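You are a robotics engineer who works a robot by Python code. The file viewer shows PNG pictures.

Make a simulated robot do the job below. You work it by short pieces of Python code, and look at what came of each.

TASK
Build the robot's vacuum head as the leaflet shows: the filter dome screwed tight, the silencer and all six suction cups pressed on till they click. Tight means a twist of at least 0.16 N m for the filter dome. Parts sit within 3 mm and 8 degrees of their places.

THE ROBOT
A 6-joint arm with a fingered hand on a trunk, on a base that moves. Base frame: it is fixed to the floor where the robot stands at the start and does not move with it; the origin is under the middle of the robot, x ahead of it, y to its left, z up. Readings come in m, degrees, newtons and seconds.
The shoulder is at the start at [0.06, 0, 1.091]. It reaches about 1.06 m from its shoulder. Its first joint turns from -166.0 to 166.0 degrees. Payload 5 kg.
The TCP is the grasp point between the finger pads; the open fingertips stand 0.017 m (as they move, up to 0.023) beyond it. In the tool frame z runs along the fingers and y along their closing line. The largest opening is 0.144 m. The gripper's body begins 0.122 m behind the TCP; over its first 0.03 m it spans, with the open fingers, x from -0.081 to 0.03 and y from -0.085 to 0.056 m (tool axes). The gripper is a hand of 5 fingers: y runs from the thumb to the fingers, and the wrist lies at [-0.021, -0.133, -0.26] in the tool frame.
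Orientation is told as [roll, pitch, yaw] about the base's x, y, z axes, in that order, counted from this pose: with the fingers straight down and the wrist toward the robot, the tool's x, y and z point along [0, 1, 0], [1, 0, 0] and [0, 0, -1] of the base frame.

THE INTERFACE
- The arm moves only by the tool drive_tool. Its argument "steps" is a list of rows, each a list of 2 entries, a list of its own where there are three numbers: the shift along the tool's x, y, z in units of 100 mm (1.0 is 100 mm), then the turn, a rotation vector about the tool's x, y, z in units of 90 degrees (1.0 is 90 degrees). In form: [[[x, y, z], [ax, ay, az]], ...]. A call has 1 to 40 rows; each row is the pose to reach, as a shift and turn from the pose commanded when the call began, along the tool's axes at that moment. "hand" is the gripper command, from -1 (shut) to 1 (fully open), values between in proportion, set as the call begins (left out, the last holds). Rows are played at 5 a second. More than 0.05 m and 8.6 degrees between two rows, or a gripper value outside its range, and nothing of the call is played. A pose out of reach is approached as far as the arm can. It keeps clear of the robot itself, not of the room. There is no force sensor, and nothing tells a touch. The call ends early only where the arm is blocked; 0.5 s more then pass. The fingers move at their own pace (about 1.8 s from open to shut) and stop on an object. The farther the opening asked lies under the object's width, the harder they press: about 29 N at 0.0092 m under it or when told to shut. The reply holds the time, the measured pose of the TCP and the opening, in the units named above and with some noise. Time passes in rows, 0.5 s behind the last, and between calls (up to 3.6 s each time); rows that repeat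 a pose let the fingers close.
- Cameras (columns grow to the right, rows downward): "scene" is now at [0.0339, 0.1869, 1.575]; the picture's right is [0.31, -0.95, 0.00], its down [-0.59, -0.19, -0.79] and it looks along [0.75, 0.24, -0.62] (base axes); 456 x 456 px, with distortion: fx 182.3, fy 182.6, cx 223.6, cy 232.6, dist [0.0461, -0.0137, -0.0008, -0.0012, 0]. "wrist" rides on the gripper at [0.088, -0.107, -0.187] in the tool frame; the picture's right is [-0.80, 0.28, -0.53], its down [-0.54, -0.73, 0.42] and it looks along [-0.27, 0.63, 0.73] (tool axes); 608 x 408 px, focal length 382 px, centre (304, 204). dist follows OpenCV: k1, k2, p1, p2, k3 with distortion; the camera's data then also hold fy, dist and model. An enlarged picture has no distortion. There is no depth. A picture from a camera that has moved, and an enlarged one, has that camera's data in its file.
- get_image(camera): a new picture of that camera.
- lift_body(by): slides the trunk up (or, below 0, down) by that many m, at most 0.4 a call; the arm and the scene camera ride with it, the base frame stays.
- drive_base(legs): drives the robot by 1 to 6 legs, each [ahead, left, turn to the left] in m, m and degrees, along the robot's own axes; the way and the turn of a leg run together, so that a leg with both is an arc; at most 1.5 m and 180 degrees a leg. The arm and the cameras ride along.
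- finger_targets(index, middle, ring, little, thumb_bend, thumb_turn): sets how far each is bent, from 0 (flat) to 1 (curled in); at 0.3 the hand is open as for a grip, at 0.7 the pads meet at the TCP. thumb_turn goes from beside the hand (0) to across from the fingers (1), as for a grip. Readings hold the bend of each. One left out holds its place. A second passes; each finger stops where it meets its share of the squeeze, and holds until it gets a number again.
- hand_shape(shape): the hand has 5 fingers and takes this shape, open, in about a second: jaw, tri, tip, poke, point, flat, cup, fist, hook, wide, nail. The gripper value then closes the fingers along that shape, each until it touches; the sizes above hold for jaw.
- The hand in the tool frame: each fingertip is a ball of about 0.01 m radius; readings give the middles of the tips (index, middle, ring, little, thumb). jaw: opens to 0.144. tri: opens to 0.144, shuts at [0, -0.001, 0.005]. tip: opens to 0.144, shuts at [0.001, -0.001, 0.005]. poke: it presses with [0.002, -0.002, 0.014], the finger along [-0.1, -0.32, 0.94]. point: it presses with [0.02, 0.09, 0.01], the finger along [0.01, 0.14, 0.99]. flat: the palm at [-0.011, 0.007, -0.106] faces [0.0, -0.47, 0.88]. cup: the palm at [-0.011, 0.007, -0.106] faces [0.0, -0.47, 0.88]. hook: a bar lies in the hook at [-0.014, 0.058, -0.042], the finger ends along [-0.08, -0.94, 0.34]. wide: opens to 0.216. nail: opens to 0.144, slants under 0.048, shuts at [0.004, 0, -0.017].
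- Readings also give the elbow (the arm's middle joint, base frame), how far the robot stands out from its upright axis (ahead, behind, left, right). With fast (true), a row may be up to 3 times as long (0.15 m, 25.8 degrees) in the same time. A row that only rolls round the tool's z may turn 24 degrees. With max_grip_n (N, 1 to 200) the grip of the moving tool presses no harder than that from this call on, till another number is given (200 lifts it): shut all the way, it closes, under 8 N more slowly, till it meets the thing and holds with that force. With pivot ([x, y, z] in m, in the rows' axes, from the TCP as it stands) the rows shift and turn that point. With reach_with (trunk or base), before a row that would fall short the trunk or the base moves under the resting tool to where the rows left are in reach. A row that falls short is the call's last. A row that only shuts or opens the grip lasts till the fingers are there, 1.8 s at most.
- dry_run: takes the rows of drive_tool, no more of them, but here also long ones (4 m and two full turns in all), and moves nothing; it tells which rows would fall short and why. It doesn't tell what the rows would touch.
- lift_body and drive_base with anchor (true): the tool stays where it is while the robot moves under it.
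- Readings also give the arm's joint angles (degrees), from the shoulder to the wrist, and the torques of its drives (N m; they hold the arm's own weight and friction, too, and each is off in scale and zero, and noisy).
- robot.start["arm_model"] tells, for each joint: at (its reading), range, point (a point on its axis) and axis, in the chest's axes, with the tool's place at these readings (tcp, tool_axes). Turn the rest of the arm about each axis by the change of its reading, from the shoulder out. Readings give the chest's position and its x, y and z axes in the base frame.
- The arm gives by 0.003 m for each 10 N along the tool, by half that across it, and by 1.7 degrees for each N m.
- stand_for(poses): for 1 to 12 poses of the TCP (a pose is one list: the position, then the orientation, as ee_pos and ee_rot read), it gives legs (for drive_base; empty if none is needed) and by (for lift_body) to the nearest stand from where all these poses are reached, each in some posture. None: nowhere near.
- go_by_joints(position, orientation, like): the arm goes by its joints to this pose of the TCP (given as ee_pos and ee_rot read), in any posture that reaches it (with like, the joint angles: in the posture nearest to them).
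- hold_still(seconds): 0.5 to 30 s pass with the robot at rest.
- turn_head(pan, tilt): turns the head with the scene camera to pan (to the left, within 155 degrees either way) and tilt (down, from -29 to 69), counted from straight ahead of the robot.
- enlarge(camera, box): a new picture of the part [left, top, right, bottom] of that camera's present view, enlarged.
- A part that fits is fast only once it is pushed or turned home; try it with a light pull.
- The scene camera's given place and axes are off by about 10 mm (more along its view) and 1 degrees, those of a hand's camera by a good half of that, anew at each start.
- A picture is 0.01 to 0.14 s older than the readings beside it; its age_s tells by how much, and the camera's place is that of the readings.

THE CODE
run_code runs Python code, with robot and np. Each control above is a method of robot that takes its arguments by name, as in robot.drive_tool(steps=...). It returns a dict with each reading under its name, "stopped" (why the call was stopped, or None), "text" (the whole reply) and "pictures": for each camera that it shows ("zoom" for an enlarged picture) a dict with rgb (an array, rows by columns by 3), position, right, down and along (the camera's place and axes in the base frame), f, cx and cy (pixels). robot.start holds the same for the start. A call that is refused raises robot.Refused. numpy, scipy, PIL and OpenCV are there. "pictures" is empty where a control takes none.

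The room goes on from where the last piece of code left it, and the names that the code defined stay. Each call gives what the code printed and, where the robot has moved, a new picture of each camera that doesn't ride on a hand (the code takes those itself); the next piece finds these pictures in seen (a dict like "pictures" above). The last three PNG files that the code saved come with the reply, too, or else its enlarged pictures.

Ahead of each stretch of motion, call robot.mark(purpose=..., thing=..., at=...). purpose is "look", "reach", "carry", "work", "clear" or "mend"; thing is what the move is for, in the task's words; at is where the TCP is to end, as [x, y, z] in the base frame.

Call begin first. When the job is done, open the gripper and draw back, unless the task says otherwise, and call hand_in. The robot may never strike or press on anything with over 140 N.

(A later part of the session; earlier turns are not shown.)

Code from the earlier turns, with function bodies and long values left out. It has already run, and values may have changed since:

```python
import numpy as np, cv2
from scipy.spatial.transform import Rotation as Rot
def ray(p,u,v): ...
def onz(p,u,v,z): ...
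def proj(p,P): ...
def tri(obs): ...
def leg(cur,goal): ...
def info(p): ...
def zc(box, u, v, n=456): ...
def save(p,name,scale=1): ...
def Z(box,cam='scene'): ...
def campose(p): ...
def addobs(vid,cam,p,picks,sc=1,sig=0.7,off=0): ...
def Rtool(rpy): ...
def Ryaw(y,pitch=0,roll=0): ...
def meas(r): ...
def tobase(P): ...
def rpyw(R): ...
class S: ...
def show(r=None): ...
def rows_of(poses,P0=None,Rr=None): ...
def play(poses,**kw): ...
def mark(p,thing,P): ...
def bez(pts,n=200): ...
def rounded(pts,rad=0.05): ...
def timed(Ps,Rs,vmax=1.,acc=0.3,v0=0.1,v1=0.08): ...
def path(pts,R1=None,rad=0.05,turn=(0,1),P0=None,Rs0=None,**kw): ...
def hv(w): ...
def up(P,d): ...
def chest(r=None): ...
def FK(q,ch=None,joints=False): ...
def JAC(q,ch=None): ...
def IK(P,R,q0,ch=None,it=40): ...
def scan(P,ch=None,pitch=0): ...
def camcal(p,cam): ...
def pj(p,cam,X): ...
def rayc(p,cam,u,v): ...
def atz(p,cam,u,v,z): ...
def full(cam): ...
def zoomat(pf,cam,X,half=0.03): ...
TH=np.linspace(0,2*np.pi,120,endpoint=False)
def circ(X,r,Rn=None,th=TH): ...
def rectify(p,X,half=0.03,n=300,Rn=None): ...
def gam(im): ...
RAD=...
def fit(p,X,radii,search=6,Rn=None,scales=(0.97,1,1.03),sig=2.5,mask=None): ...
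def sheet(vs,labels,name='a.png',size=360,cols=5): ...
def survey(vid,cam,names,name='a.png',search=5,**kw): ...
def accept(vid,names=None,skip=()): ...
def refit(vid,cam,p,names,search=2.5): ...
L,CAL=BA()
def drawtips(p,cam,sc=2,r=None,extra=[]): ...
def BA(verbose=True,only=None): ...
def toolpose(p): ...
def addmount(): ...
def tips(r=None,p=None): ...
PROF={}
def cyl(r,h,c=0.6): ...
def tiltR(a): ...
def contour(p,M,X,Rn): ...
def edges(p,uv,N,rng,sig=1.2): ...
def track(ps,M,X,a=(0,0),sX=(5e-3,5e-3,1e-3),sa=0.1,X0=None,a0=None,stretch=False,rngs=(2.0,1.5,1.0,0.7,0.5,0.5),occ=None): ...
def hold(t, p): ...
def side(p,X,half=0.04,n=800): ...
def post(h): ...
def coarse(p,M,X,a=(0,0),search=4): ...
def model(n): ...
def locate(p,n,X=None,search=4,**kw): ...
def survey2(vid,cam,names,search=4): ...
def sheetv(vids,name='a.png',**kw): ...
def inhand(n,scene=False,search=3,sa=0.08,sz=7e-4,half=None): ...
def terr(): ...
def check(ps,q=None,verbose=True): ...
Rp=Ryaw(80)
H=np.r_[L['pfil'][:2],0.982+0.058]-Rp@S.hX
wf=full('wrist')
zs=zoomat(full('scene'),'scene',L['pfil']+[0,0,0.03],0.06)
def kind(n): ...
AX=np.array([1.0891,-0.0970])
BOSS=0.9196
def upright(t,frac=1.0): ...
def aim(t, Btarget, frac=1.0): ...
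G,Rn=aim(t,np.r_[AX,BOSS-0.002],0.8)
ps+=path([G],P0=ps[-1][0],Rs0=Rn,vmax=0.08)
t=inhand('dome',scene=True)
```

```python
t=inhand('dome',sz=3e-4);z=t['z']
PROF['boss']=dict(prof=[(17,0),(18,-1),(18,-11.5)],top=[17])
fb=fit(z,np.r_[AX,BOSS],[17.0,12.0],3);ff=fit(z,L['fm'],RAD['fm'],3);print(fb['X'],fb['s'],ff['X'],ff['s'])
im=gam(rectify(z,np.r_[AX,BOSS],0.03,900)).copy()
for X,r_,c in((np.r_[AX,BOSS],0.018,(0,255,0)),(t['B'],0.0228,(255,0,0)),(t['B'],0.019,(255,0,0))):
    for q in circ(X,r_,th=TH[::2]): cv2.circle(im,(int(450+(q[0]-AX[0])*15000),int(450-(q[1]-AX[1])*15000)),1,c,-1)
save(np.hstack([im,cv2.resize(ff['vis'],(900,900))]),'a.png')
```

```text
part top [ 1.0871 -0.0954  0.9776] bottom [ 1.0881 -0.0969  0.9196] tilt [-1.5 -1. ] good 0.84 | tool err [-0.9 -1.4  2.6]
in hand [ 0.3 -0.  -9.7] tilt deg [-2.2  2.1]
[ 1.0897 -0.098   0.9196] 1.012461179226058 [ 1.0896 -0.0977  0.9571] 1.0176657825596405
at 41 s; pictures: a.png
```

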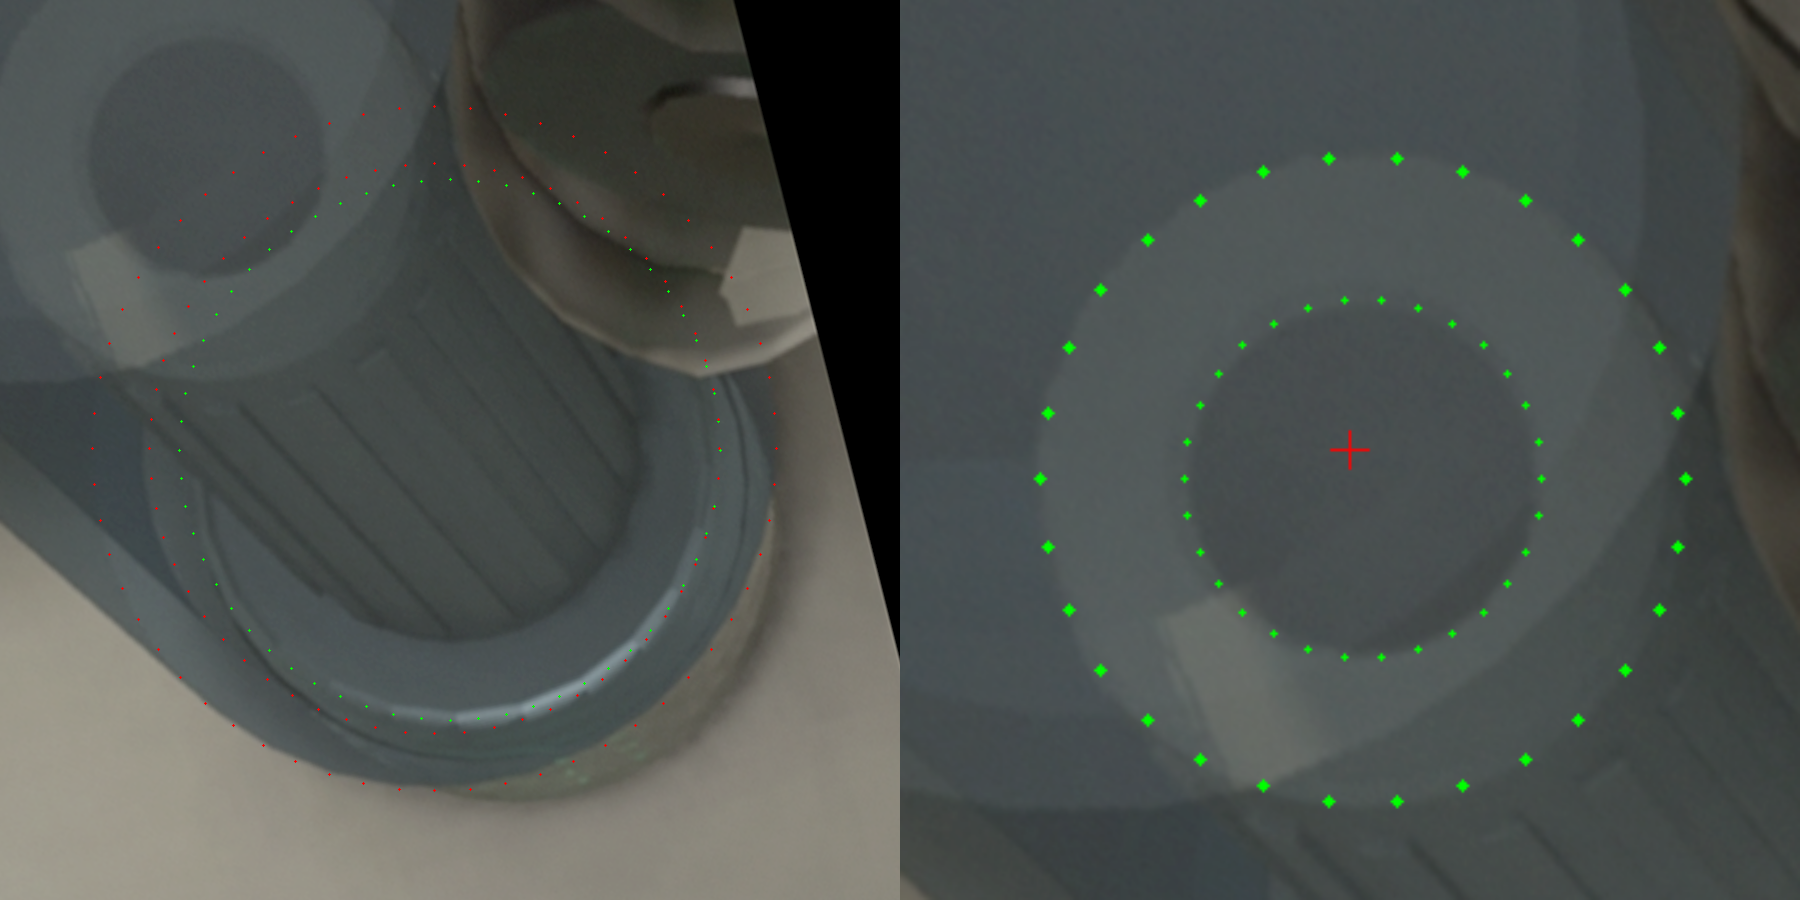

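```python
G=S.P+[0.0021,-0.0016,0.0]
mark('work','filter dome',G)
play([(S.P+[0.0012,-0.0009,0.0005],S.R),(G,S.R)]);show()
def domeview(name='a.png'):
    t=inhand('dome',sz=5e-4);z=t['z'];ff=fit(z,L['fm'],RAD['fm'],3);print('filter top seen at',ff['X'],'dome bottom - filter axis',np.round((t['B']-ff['X'])[:2]*1000,1))
    zs=zoomat(full('scene'),'scene',np.r_[AX,0.94],0.04);u,v=pj(zs,'scene',np.r_[AX,0.94])[0].astype(int)
    im=cv2.resize(gam(zs['rgb'])[v-85:v+85,u-85:u+85],(816,816),interpolation=cv2.INTER_CUBIC)
    save(np.hstack([t['vis'][0],im]),name);return t
t=domeview()
```

```text
t 41.4 P [ 1.089  -0.0984  0.9637] rpy [-0.9 -1.1 79.8] err mm [-1.1 -3.2 -1.6] w 0.0385 stopped None
  q [30.2, 13.1, 0.0, 87.1, -1.7, 113.9, -150.2] tau [0.16, -16.65, 0.68, -18.16, 2.89, 1.1, 0.12] bend [0.6, 0.61, 1.0, 1.0, 0.59, 1.0]
  tips [[13.2, 27.7, 5.4], [-13.1, 26.8, 5.4], [-36.5, -5.8, -93.3], [-52.0, -8.1, -99.9], [1.1, -31.3, 3.9]]
   ["joints allow a turn about the tool's z of: [240.0, -20.0]"]
part top [ 1.0904 -0.0987  0.9746] bottom [ 1.0906 -0.0978  0.9166] tilt [ 0.9 -0.2] good 0.88 | tool err [-0.7 -1.7 -0.6]
in hand [ 1.4 -1.2 -9.9] tilt deg [-0.1  1.1]
filter top seen at [ 1.0896 -0.0977  0.9571] dome bottom - filter axis [ 0.9 -0.1]
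at 41 s; pictures: scene
```

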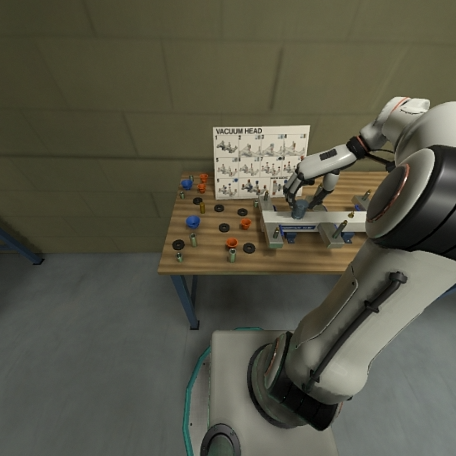

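```python
G=S.P+[-0.0007,0.0006,-0.004]
play(path([G],vmax=0.05,v0=0.04,v1=0.04));show()
t=domeview('d.png')
```

```text
t 42.2 P [ 1.0899 -0.0963  0.9614] rpy [-1.  -1.  79.8] err mm [ 0.6 -1.7  0.1] w 0.0376 stopped None
  q [30.1, 13.2, 0.0, 87.3, -1.5, 113.5, -150.1] tau [-0.36, -16.36, 0.65, -17.2, 2.22, 0.57, 0.06] bend [0.6, 0.61, 1.0, 1.0, 0.59, 1.0]
  tips [[11.8, 27.2, 4.8], [-13.1, 26.8, 5.4], [-36.5, -5.8, -93.3], [-52.0, -8.1, -99.9], [0.6, -31.0, 3.4]]
   ["joints allow a turn about the tool's z of: [250.0, -20.0]"]
part top [ 1.0903 -0.0981  0.973 ] bottom [ 1.0904 -0.0981  0.915 ] tilt [-0.  -0.1] good 0.87 | tool err [ 0.1 -1.7  1.5]
in hand [  1.5  -0.9 -10.2] tilt deg [-1.   1.1]
filter top seen at [ 1.09   -0.0972  0.9571] dome bottom - filter axis [ 0.3 -0.9]
at 42 s; pictures: scene
```

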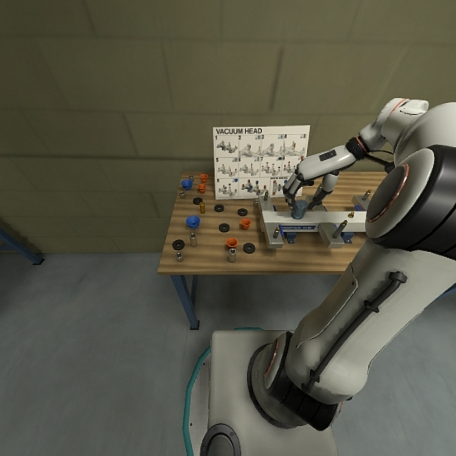

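```python
def Rz(a): return Rot.from_euler('z',a,degrees=True).as_matrix()
def screw(deg,dz,C,step=8.2,lift=0.):
    n=int(np.ceil(abs(deg)/step))+1
    w=np.ones(n);w[0]=w[-1]=0.5;f=np.cumsum(w)/w.sum()
    return [(C+Rz(deg*x)@(S.P-C)+[0,0,dz*x+lift*min(1,3*x)],Rz(deg*x)@S.R) for x in f]
C=S.P+S.R@S.hX;print(C)
ps=screw(-220,-0.0015,C,lift=0.0007)
check(ps);print(robot.dry_run(steps=rows_of(ps))['text'])
mark('work','filter dome',ps[-1][0])
play(ps);show()
def domeview(name='a.png'):
    t=inhand('dome',sz=5e-4);z=t['z'];ff=fit(z,L['fm'],RAD['fm'],3);print('filter top seen at',ff['X'],'dome bottom - filter axis',np.round((t['B']-ff['X'])[:2]*1000,1))
    zs=zoomat(full('scene'),'scene',np.r_[AX,0.94],0.04);u,v=pj(zs,'scene',np.r_[AX,0.94])[0].astype(int)
    im=cv2.resize(gam(zs['rgb'])[v-85:v+85,u-85:u+85],(816,816),interpolation=cv2.INTER_CUBIC)
    save(np.hstack([t['vis'][0][:,100:1150],im]),name);t['zs']=zs;return t
t=domeview()
```

```text
[ 1.0902 -0.0965  0.9715]
rows 28 ik err 0.0000 min sv 0.051 max step [ 3.  3.  0.  4. 11.  7. 17.] end [  3.  18.   0.  80. -81. 141.  80.] min j6 46 max j4 119
would fall short: row 23, 24, 25, 26, 27, 28 (row 23: joint 6 at its end (1 is at the shoulder); short by 0.001 m and 157.0 degrees; another posture of the arm reaches the last pose; with reach_with the robot looks for a place from which the rows are in reach)
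fingertips at the last pose, as now bent (base frame): [[1.092, 0.262, 0.955], [1.078, 0.241, 0.955], [1.038, 0.24, 1.053], [1.028, 0.228, 1.06], [1.036, 0.283, 0.955]]
t 48.2 P [ 1.0897 -0.0993  0.9618] rpy [  -0.5   -1.5 -139.9] err mm [ 0.2 -1.   1.3] w 0.0342 stopped None
  q [2.4, 18.1, 0.0, 81.0, -80.6, 140.9, 80.3] tau [2.79, -16.16, 0.95, -15.89, -2.96, -0.89, 0.23] bend [0.6, 0.61, 1.0, 1.0, 0.6, 1.0]
  tips [[11.1, 27.1, 5.2], [-11.8, 26.1, 4.9], [-36.5, -5.8, -93.3], [-52.0, -8.1, -99.9], [-0.5, -32.6, 5.3]]
   ["joints allow a turn about the tool's z of: [20.0, -240.0]"]
part top [ 1.09   -0.098   0.9714] bottom [ 1.09   -0.0981  0.9134] tilt [-0.1  0.1] good 0.91 | tool err [ 1.  -2.5  0.9]
in hand [  1.4  -2.3 -10.1] tilt deg [-0.3  1.3]
filter top seen at [ 1.0903 -0.0982  0.9571] dome bottom - filter axis [-0.3  0. ]
at 48 s; pictures: scene, a.png
```

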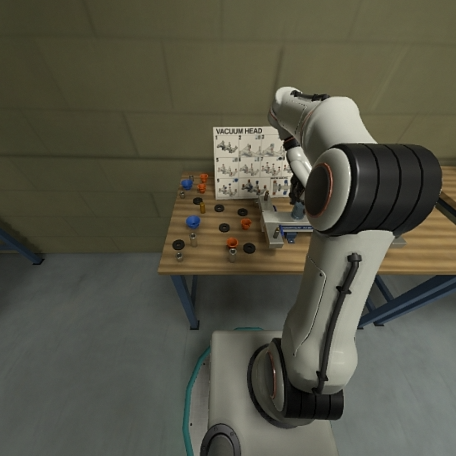

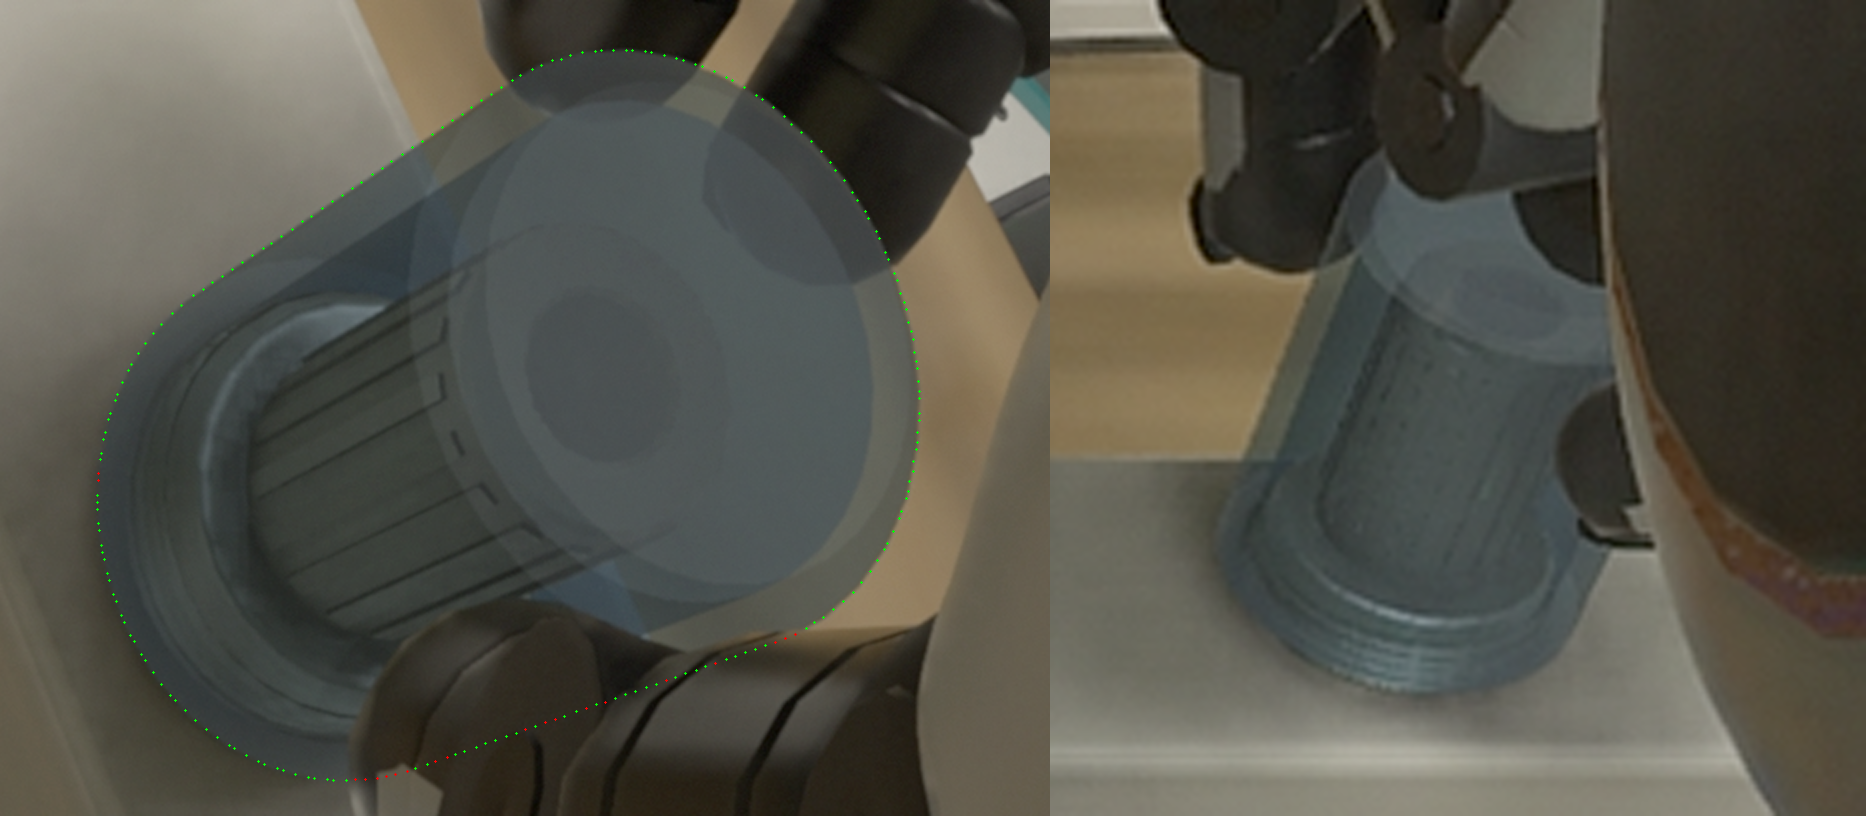

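```python
ZS=[t['zs']]
def roll_rows(P,y0,y1,step,dz=0.):
    deg=y1-y0;n=int(np.ceil(abs(deg)/step))+1
    w=np.ones(n);w[0]=w[-1]=0.35;w[1]=w[-2]=0.75
    while abs(deg)/w.sum()>step: w=np.insert(w,2,1)
    f=np.cumsum(w)/w.sum();return [(P+[0,0,dz*x],Ryaw(y0+deg*x)) for x in f]
E0=np.array([0.0004,-0.0016,0.])   # usual tool error at the dome
PC=np.array([1.0897,-0.0977,0.9714-0.010])-E0
ps=[(S.P+[0,0,0.001],S.R),(PC,Ryaw(-140))]+roll_rows(PC,-140,90,16)
check(ps)
mark('work','filter dome',PC)
try: play(ps,hand=hv(0.056));show()
except robot.Refused as e: print('refused',e)
print(terr())
zs=zoomat(full('scene'),'scene',np.r_[AX,0.94],0.04);ZS.append(zs)
def crop(zs,X,h=85,size=800):
    u,v=pj(zs,zs['cam'],X)[0].astype(int);return cv2.resize(gam(zs['rgb'])[v-h:v+h,u-h:u+h],(size,size),interpolation=cv2.INTER_CUBIC)
save(np.hstack([crop(q,np.r_[AX,0.94]) for q in ZS[-2:]]),'a.png')
```

```text
rows 19 ik err 0.0000 min sv 0.051 max step [ 6.  6.  0.  7. 19. 13. 31.] end [  28.   17.    0.   82.  -10.  123. -161.] min j6 47 max j4 118
t 52.5 P [ 1.0883 -0.0962  0.9602] rpy [-0.4  0.1 90. ] err mm [-1.  -0.1 -1.2] w 0.0551 stopped None
  q [28.2, 16.6, 0.0, 82.7, -9.3, 121.7, -160.5] tau [-0.8, -16.89, 0.59, -17.48, 2.49, 1.31, 0.08] bend [0.54, 0.54, 0.95, 0.96, 0.55, 1.0]
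  tips [[11.9, 38.1, 6.0], [-12.8, 37.9, 6.3], [-35.2, -9.9, -78.5], [-52.1, -11.0, -87.6], [0.6, -39.8, 5.0]]
   ["joints allow a turn about the tool's z of: [250.0, -10.0]"]
[-0.0002 -0.0012 -0.0006]
at 53 s; pictures: scene, a.png
```

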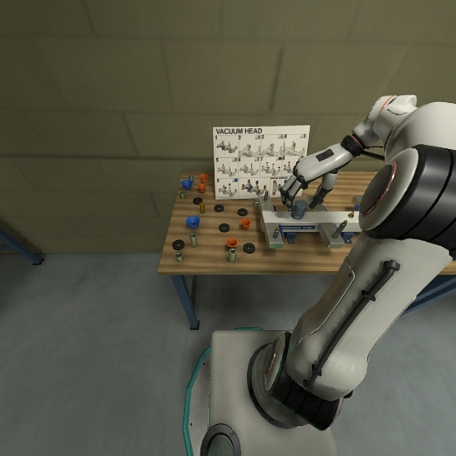

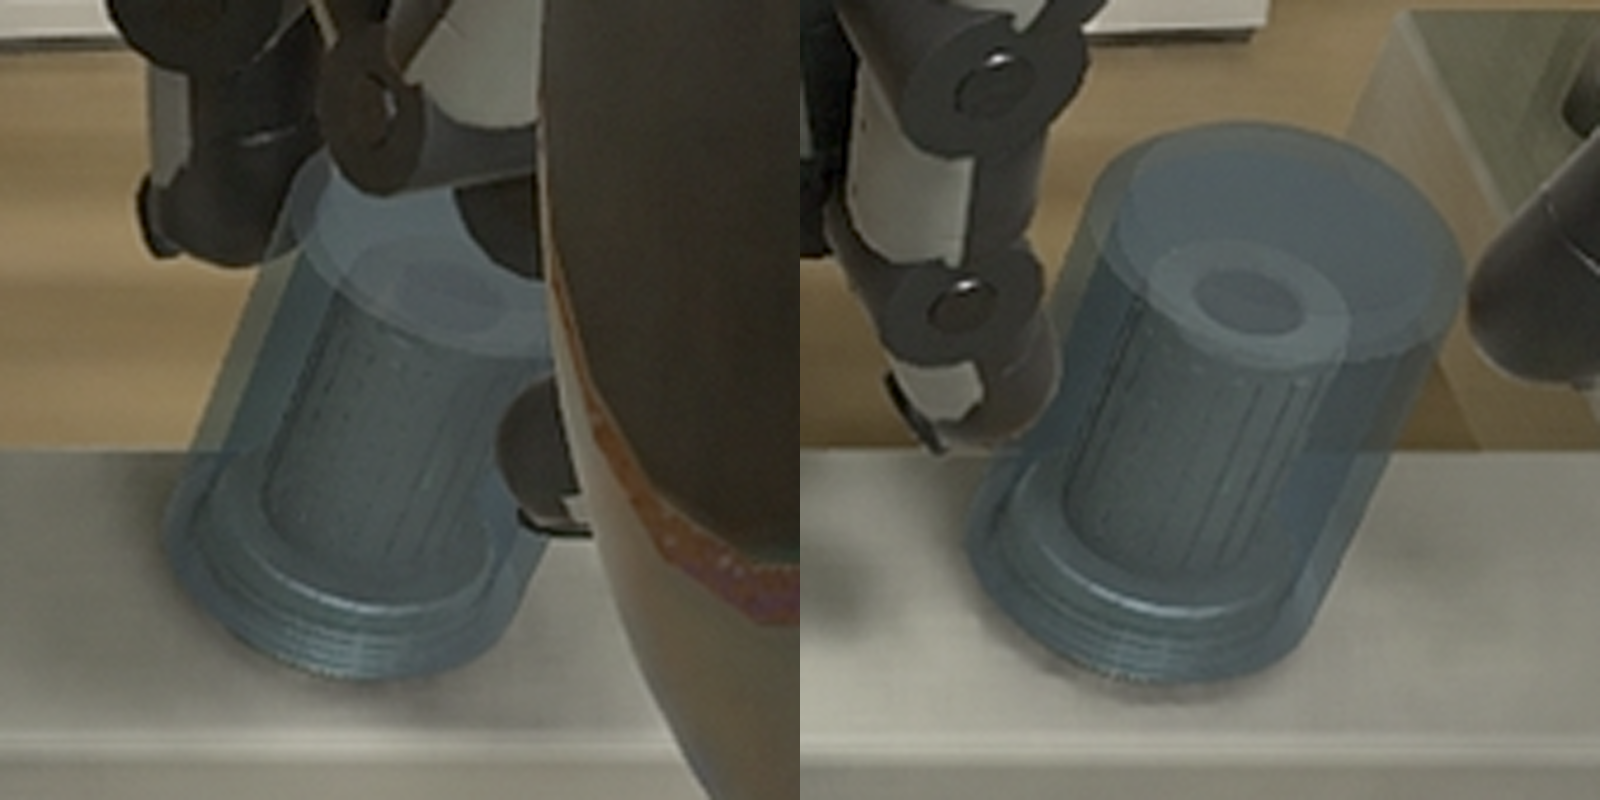

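```python
def domez():
    wf=full('wrist');X=np.r_[AX,S.dz];z=zoomat(wf,'wrist',X-[0,0,0.029],0.035);zs=zoomat(full('scene'),'scene',np.r_[AX,0.94],0.04)
    ff=fit(z,L['fm'],RAD['fm'],3)
    t=track(z,PROF['dome'],np.r_[ff['X'][:2],S.dz],sX=(1e-4,1e-4,3e-3),sa=1e-4,rngs=(1.5,1,.7,.5))
    t2=track(zs,PROF['dome'],np.r_[AX,S.dz],sX=(1e-4,1e-4,3e-3),sa=1e-4,rngs=(1.5,1,.7,.5))
    print('dome top z wrist %.4f scene %.4f'%(t['X'][2],t2['X'][2]),'good %.2f %.2f'%(t['good'],t2['good']),'axis',ff['X'][:2]);ZS.append(zs);S.zw=z;return t['X'][2]
S.dz=0.9714;S.dz=domez()
play([(S.P,S.R)],hand=-1,max_grip_n=10);show()
ps=roll_rows(S.P,90,-150,12,dz=-0.0017);check(ps)
try: play(ps)
except robot.Refused as e:
    print('refused',e);ps=roll_rows(S.P,90,-150,8.4,dz=-0.0017);play(ps)
show();print(terr(),rpyw(toolpose(full('wrist'))[1]))
S.dz=domez()
save(np.hstack([crop(q,np.r_[AX,0.94]) for q in ZS[-2:]]),'a.png');save(gam(S.zw['rgb']),'b.png',1.5)
```

```text
dome top z wrist 0.9709 scene 0.9708 good 0.58 0.38 axis [ 1.0896 -0.0978]
t 54.0 P [ 1.0898 -0.0974  0.9589] rpy [-0.1  0.  89.7] err mm [ 0.5 -1.3 -2.5] w 0.0376 stopped None
  q [28.2, 16.8, 0.0, 82.4, -9.5, 122.1, -160.3] tau [-2.31, -17.54, 0.62, -16.99, 3.29, 1.62, 0.18] bend [0.59, 0.6, 0.98, 1.0, 0.6, 1.0]
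  tips [[12.1, 28.5, 6.0], [-12.1, 28.9, 5.2], [-35.1, -9.5, -84.9], [-51.1, -10.2, -93.9], [0.0, -30.8, 4.0]]
   ["joints allow a turn about the tool's z of: [250.0, -10.0]"]
rows 22 ik err 0.0000 min sv 0.043 max step [ 5.  4.  0.  5. 15. 10. 25.] end [  4.  21.   0.  77. -81. 148.  83.] min j6 47 max j4 118
t 59.0 P [ 1.0885 -0.0981  0.9595] rpy [   0.     0.  -149.8] err mm [-0.8 -2.  -0.2] w 0.0391 stopped None
  q [4.1, 20.2, 0.0, 77.9, -80.8, 146.9, 83.8] tau [0.62, -18.1, 0.87, -16.47, -2.62, -0.7, 0.21] bend [0.6, 0.6, 1.0, 1.0, 0.59, 1.0]
  tips [[12.6, 29.1, 4.6], [-12.3, 27.5, 4.0], [-36.5, -5.9, -92.7], [-52.2, -6.3, -100.1], [0.0, -30.8, 4.0]]
   ["joints allow a turn about the tool's z of: [10.0, -250.0]"]
[-0.0012 -0.0039 -0.0005] [   0.0842   -0.0227 -149.8038]
dome top z wrist 0.9700 scene 0.9704 good 0.89 0.30 axis [ 1.0893 -0.0988]
at 59 s; pictures: scene, a.png, b.png
```

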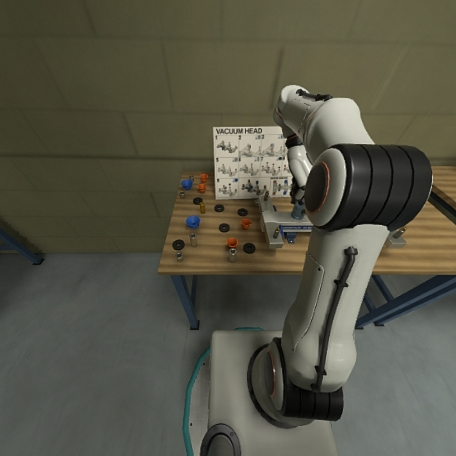

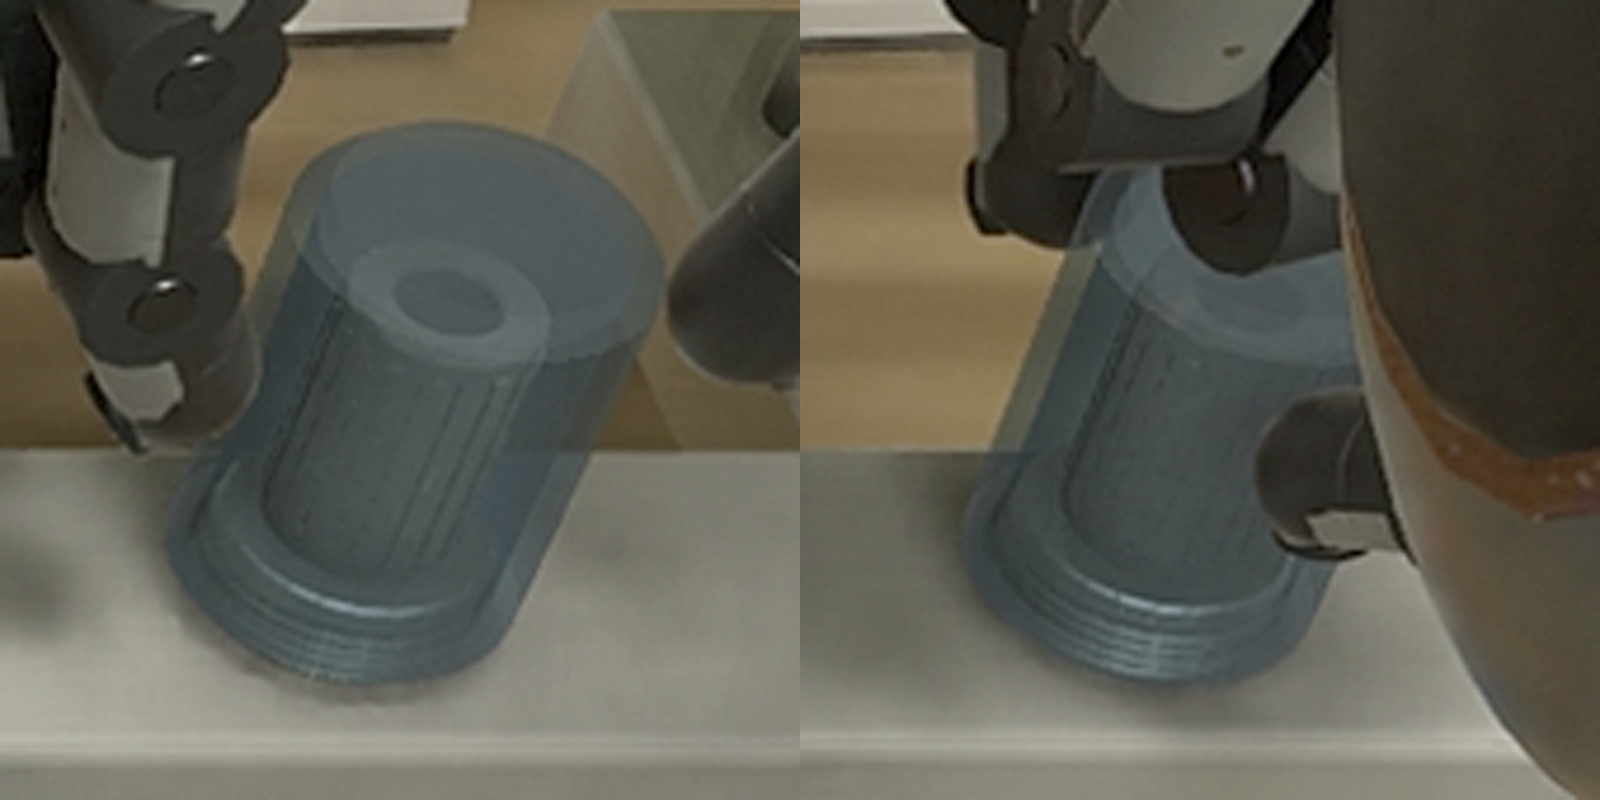

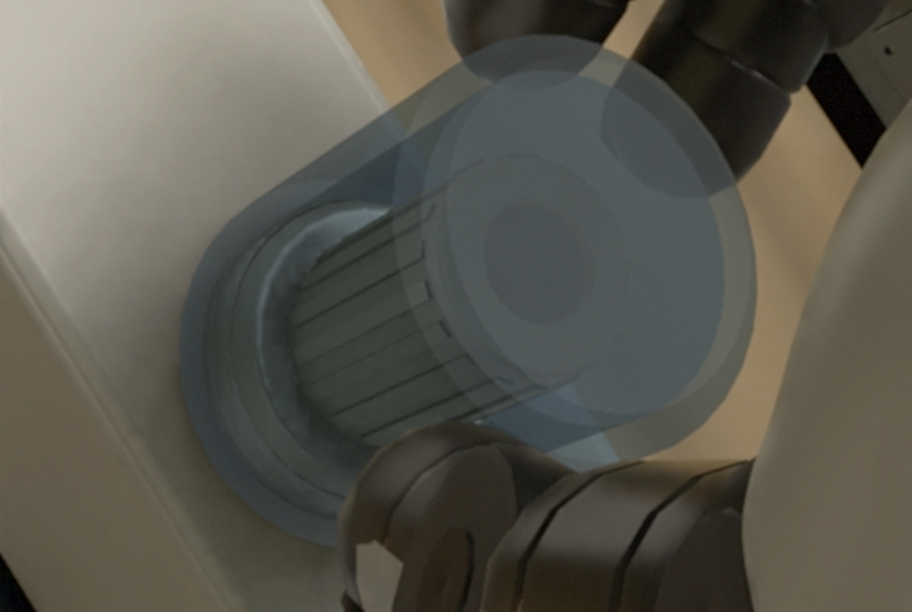

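```python
def avgzoom(cam,X,half,n=6):
    pf=full(cam);zz=[zoomat(pf,cam,X,half) for i in range(n)];z=dict(zz[0]);z['rgb']=np.mean([q['rgb'] for q in zz],0).astype(np.uint8);return z
ZS[-1]=avgzoom('scene',np.r_[AX,0.94],0.04)
def unroll(p,r,z0,z1,a0,a1,ax=None,s=30):
    ax=AX if ax is None else ax
    R,t=camcal(p,p['cam']);az=np.arctan2(t[1]-ax[1],t[0]-ax[0])
    zz=np.linspace(z1,z0,int((z1-z0)*1000*s));aa=az+np.radians(np.linspace(a0,a1,400));A_,Z_=np.meshgrid(aa,zz)
    uv=pj(p,p['cam'],np.stack([ax[0]+r*np.cos(A_.ravel()),ax[1]+r*np.sin(A_.ravel()),Z_.ravel()],1)).reshape(*A_.shape,2).astype(np.float32)
    im=gam(cv2.remap(p['rgb'],uv[...,0],uv[...,1],cv2.INTER_CUBIC)).copy()
    for k in np.arange(np.ceil(z0*1000),z1*1000,2):
        y=int((z1*1000-k)*s);cv2.line(im,(0,y),(15,y),(0,255,0));cv2.putText(im,'%d'%k,(18,y+4),0,0.4,(0,255,0))
    return im
save(np.vstack([np.hstack([unroll(q,0.0228,0.960,0.975,-70,70) for q in ZS]),np.hstack([unroll(q,0.0228,0.902,0.922,-70,70) for q in ZS])]),'a.png')
save(unroll(S.zw,0.0228,0.895,0.925,-80,80,ax=np.array([1.0893,-0.0988])),'b.png')
```

```text
at 59 s; pictures: a.png, b.png
```

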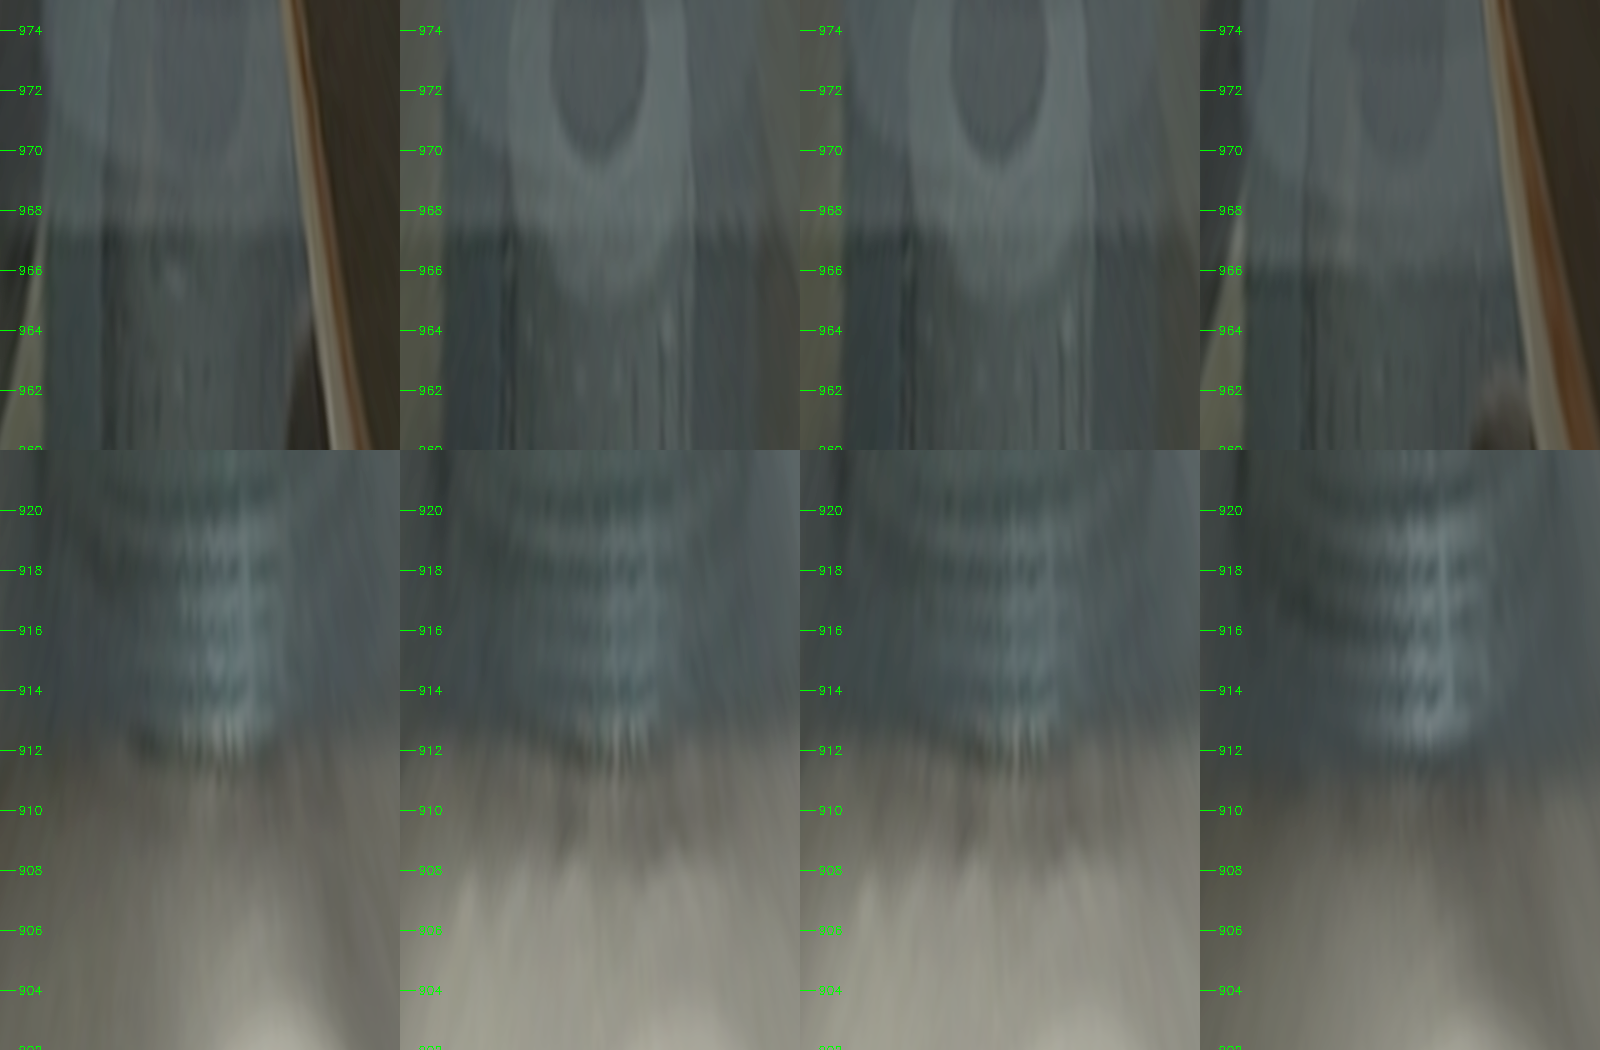

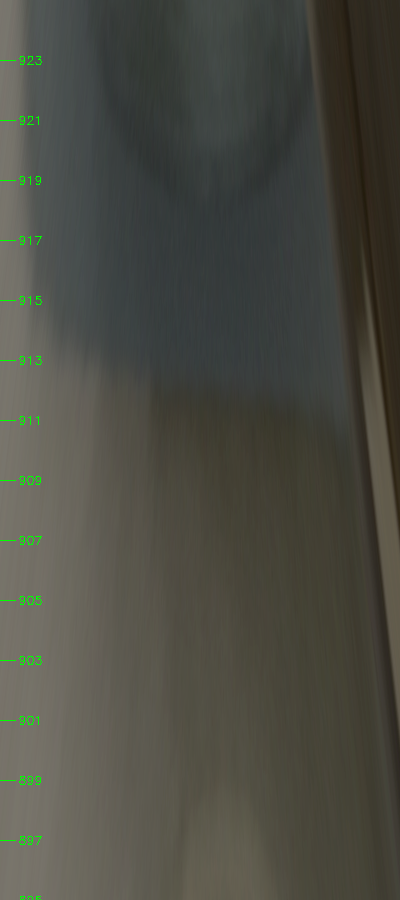

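```python
def stroke(y1=-150,grip=10,dz=-0.0013,step=12,y0=90):
    yc=rpyw(S.R)[2];yc=round(yc)
    mark('work','filter dome',S.P)
    play([(S.P,S.R)]+roll_rows(S.P,yc,y0,16),hand=hv(0.056))
    play([(S.P,S.R)],hand=-1,max_grip_n=grip)
    play(roll_rows(S.P,y0,y1,step,dz=dz));show();print(terr(),rpyw(toolpose(full('wrist'))[1]))
    ZS.append(avgzoom('scene',np.r_[AX,0.94],0.04))
def showZ(k=4): save(np.vstack([np.hstack([unroll(q,0.0228,0.958,0.971,-70,70) for q in ZS[-k:]]),np.hstack([unroll(q,0.0228,0.902,0.916,-70,70) for q in ZS[-k:]])]),'a.png')
stroke();stroke();showZ()
save(crop(ZS[-1],np.r_[AX,0.94]),'b.png')
```

```text
t 70.7 P [ 1.0897 -0.0963  0.9573] rpy [   0.2    0.  -150.1] err mm [ 0.4 -0.2 -1.1] w 0.0393 stopped None
  q [4.1, 20.3, 0.0, 78.0, -80.4, 146.5, 84.5] tau [1.22, -17.9, 0.92, -17.64, -2.7, -0.66, 0.18] bend [0.6, 0.6, 1.0, 1.0, 0.59, 1.0]
  tips [[13.0, 29.3, 5.1], [-11.9, 28.9, 5.0], [-35.5, -6.5, -92.8], [-51.9, -6.5, -100.1], [-0.2, -31.5, 4.1]]
   ["joints allow a turn about the tool's z of: [10.0, -250.0]"]
[-0.0003 -0.0044 -0.0004] [   0.2957   -0.0645 -150.119 ]
t 82.4 P [ 1.0886 -0.098   0.9562] rpy [   0.1   -0.3 -150.1] err mm [-0.7 -1.9 -0.9] w 0.0363 stopped None
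  q [4.1, 20.5, 0.0, 78.0, -80.8, 146.8, 84.2] tau [0.26, -17.0, 0.97, -16.01, -1.84, -0.49, 0.08] bend [0.6, 0.6, 1.0, 1.0, 0.59, 1.0]
  tips [[12.0, 27.6, 6.1], [-13.3, 28.8, 5.8], [-35.9, -6.6, -92.9], [-53.1, -7.0, -100.0], [0.0, -31.5, 2.9]]
   ["joints allow a turn about the tool's z of: [20.0, -250.0]"]
[-0.0006 -0.0035  0.0004] [   0.1684   -0.4305 -150.012 ]
at 82 s; pictures: scene, a.png, b.png
```

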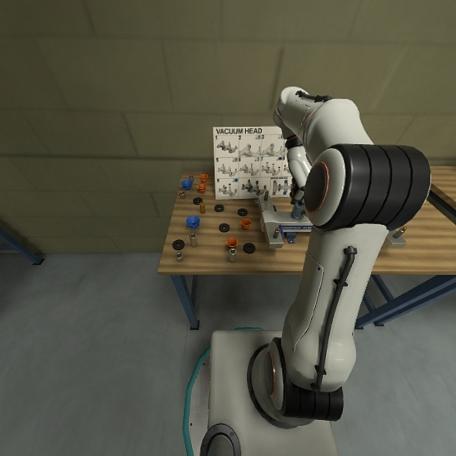

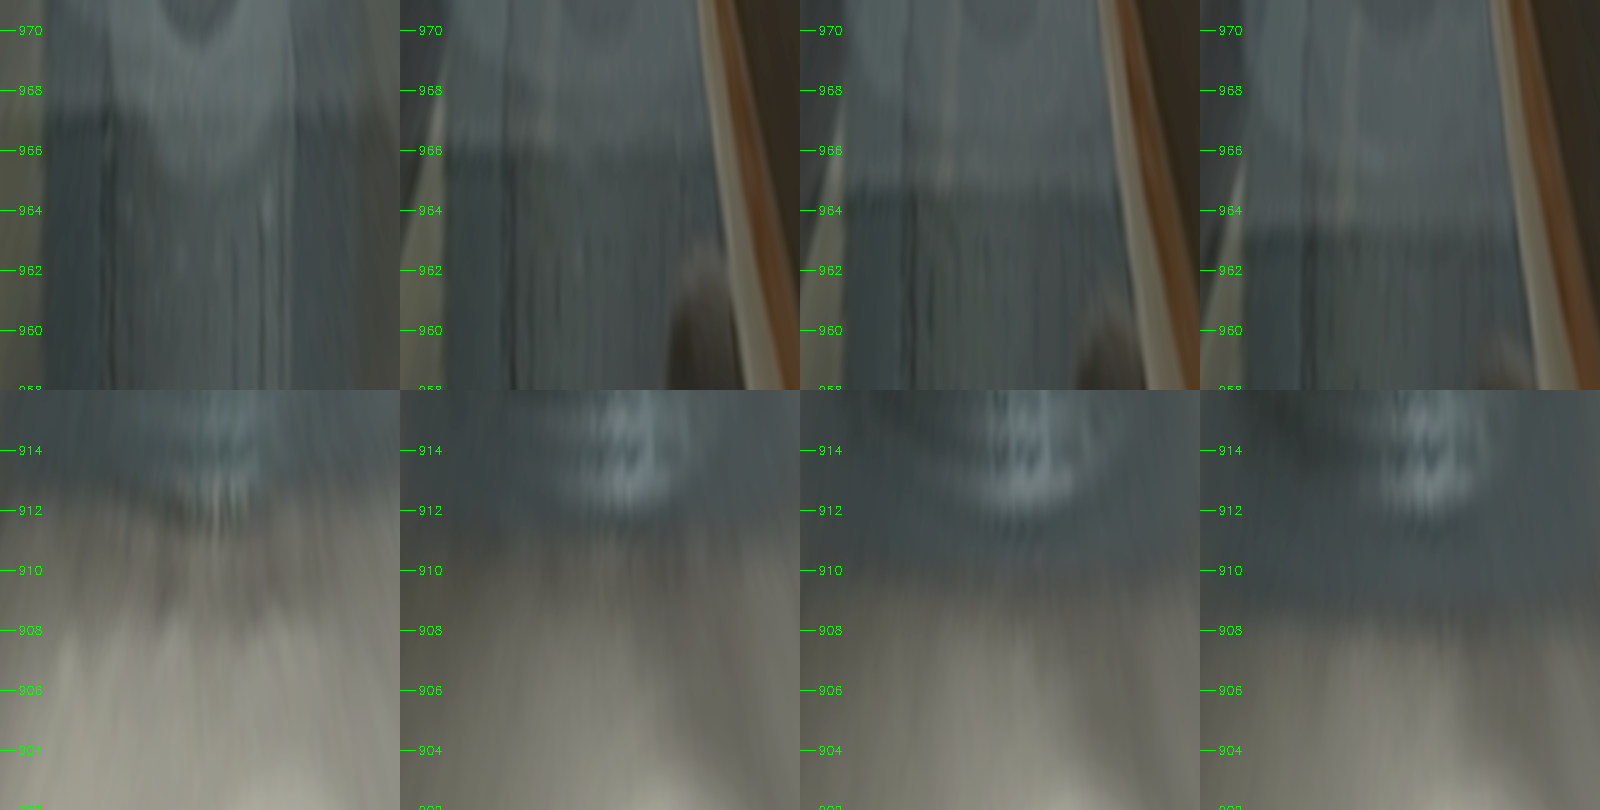

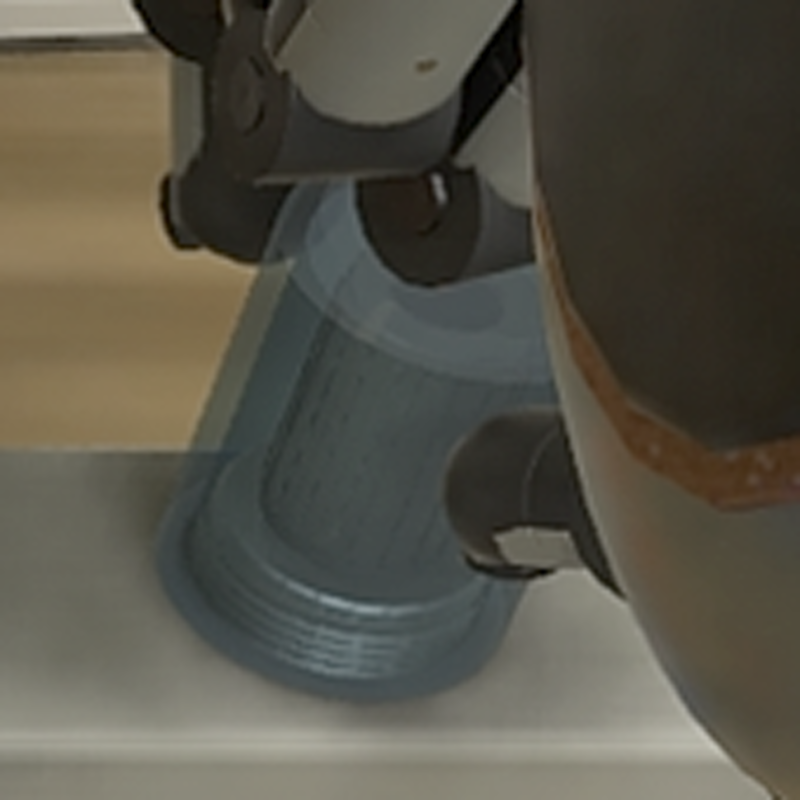

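```python
stroke(y1=-30,grip=12,dz=-0.0005,step=10)
showZ()
zz=zoomat(full('wrist'),'wrist',np.r_[AX,0.94],0.035);save(gam(zz['rgb']),'b.png',2);WZ=[zz]
```

```text
t 92.0 P [ 1.0898 -0.0974  0.9553] rpy [  0.    0.1 -30.3] err mm [ 0.5 -1.3 -1.3] w 0.0352 stopped None
  q [13.0, -16.1, 0.0, 119.4, -28.4, 48.9, 12.9] tau [-0.28, -9.89, 0.19, -21.01, -1.0, -1.62, 0.02] bend [0.6, 0.6, 1.0, 1.0, 0.59, 1.0]
  tips [[13.8, 26.6, 6.4], [-12.9, 27.5, 6.0], [-36.7, -6.0, -93.3], [-53.0, -6.8, -100.2], [-0.7, -30.6, 4.3]]
   ["joints allow a turn about the tool's z of: [140.0, -130.0]"]
[ 0.0011 -0.003   0.    ] [ -0.0101   0.0045 -30.2923]
at 92 s; pictures: scene, a.png, b.png
```

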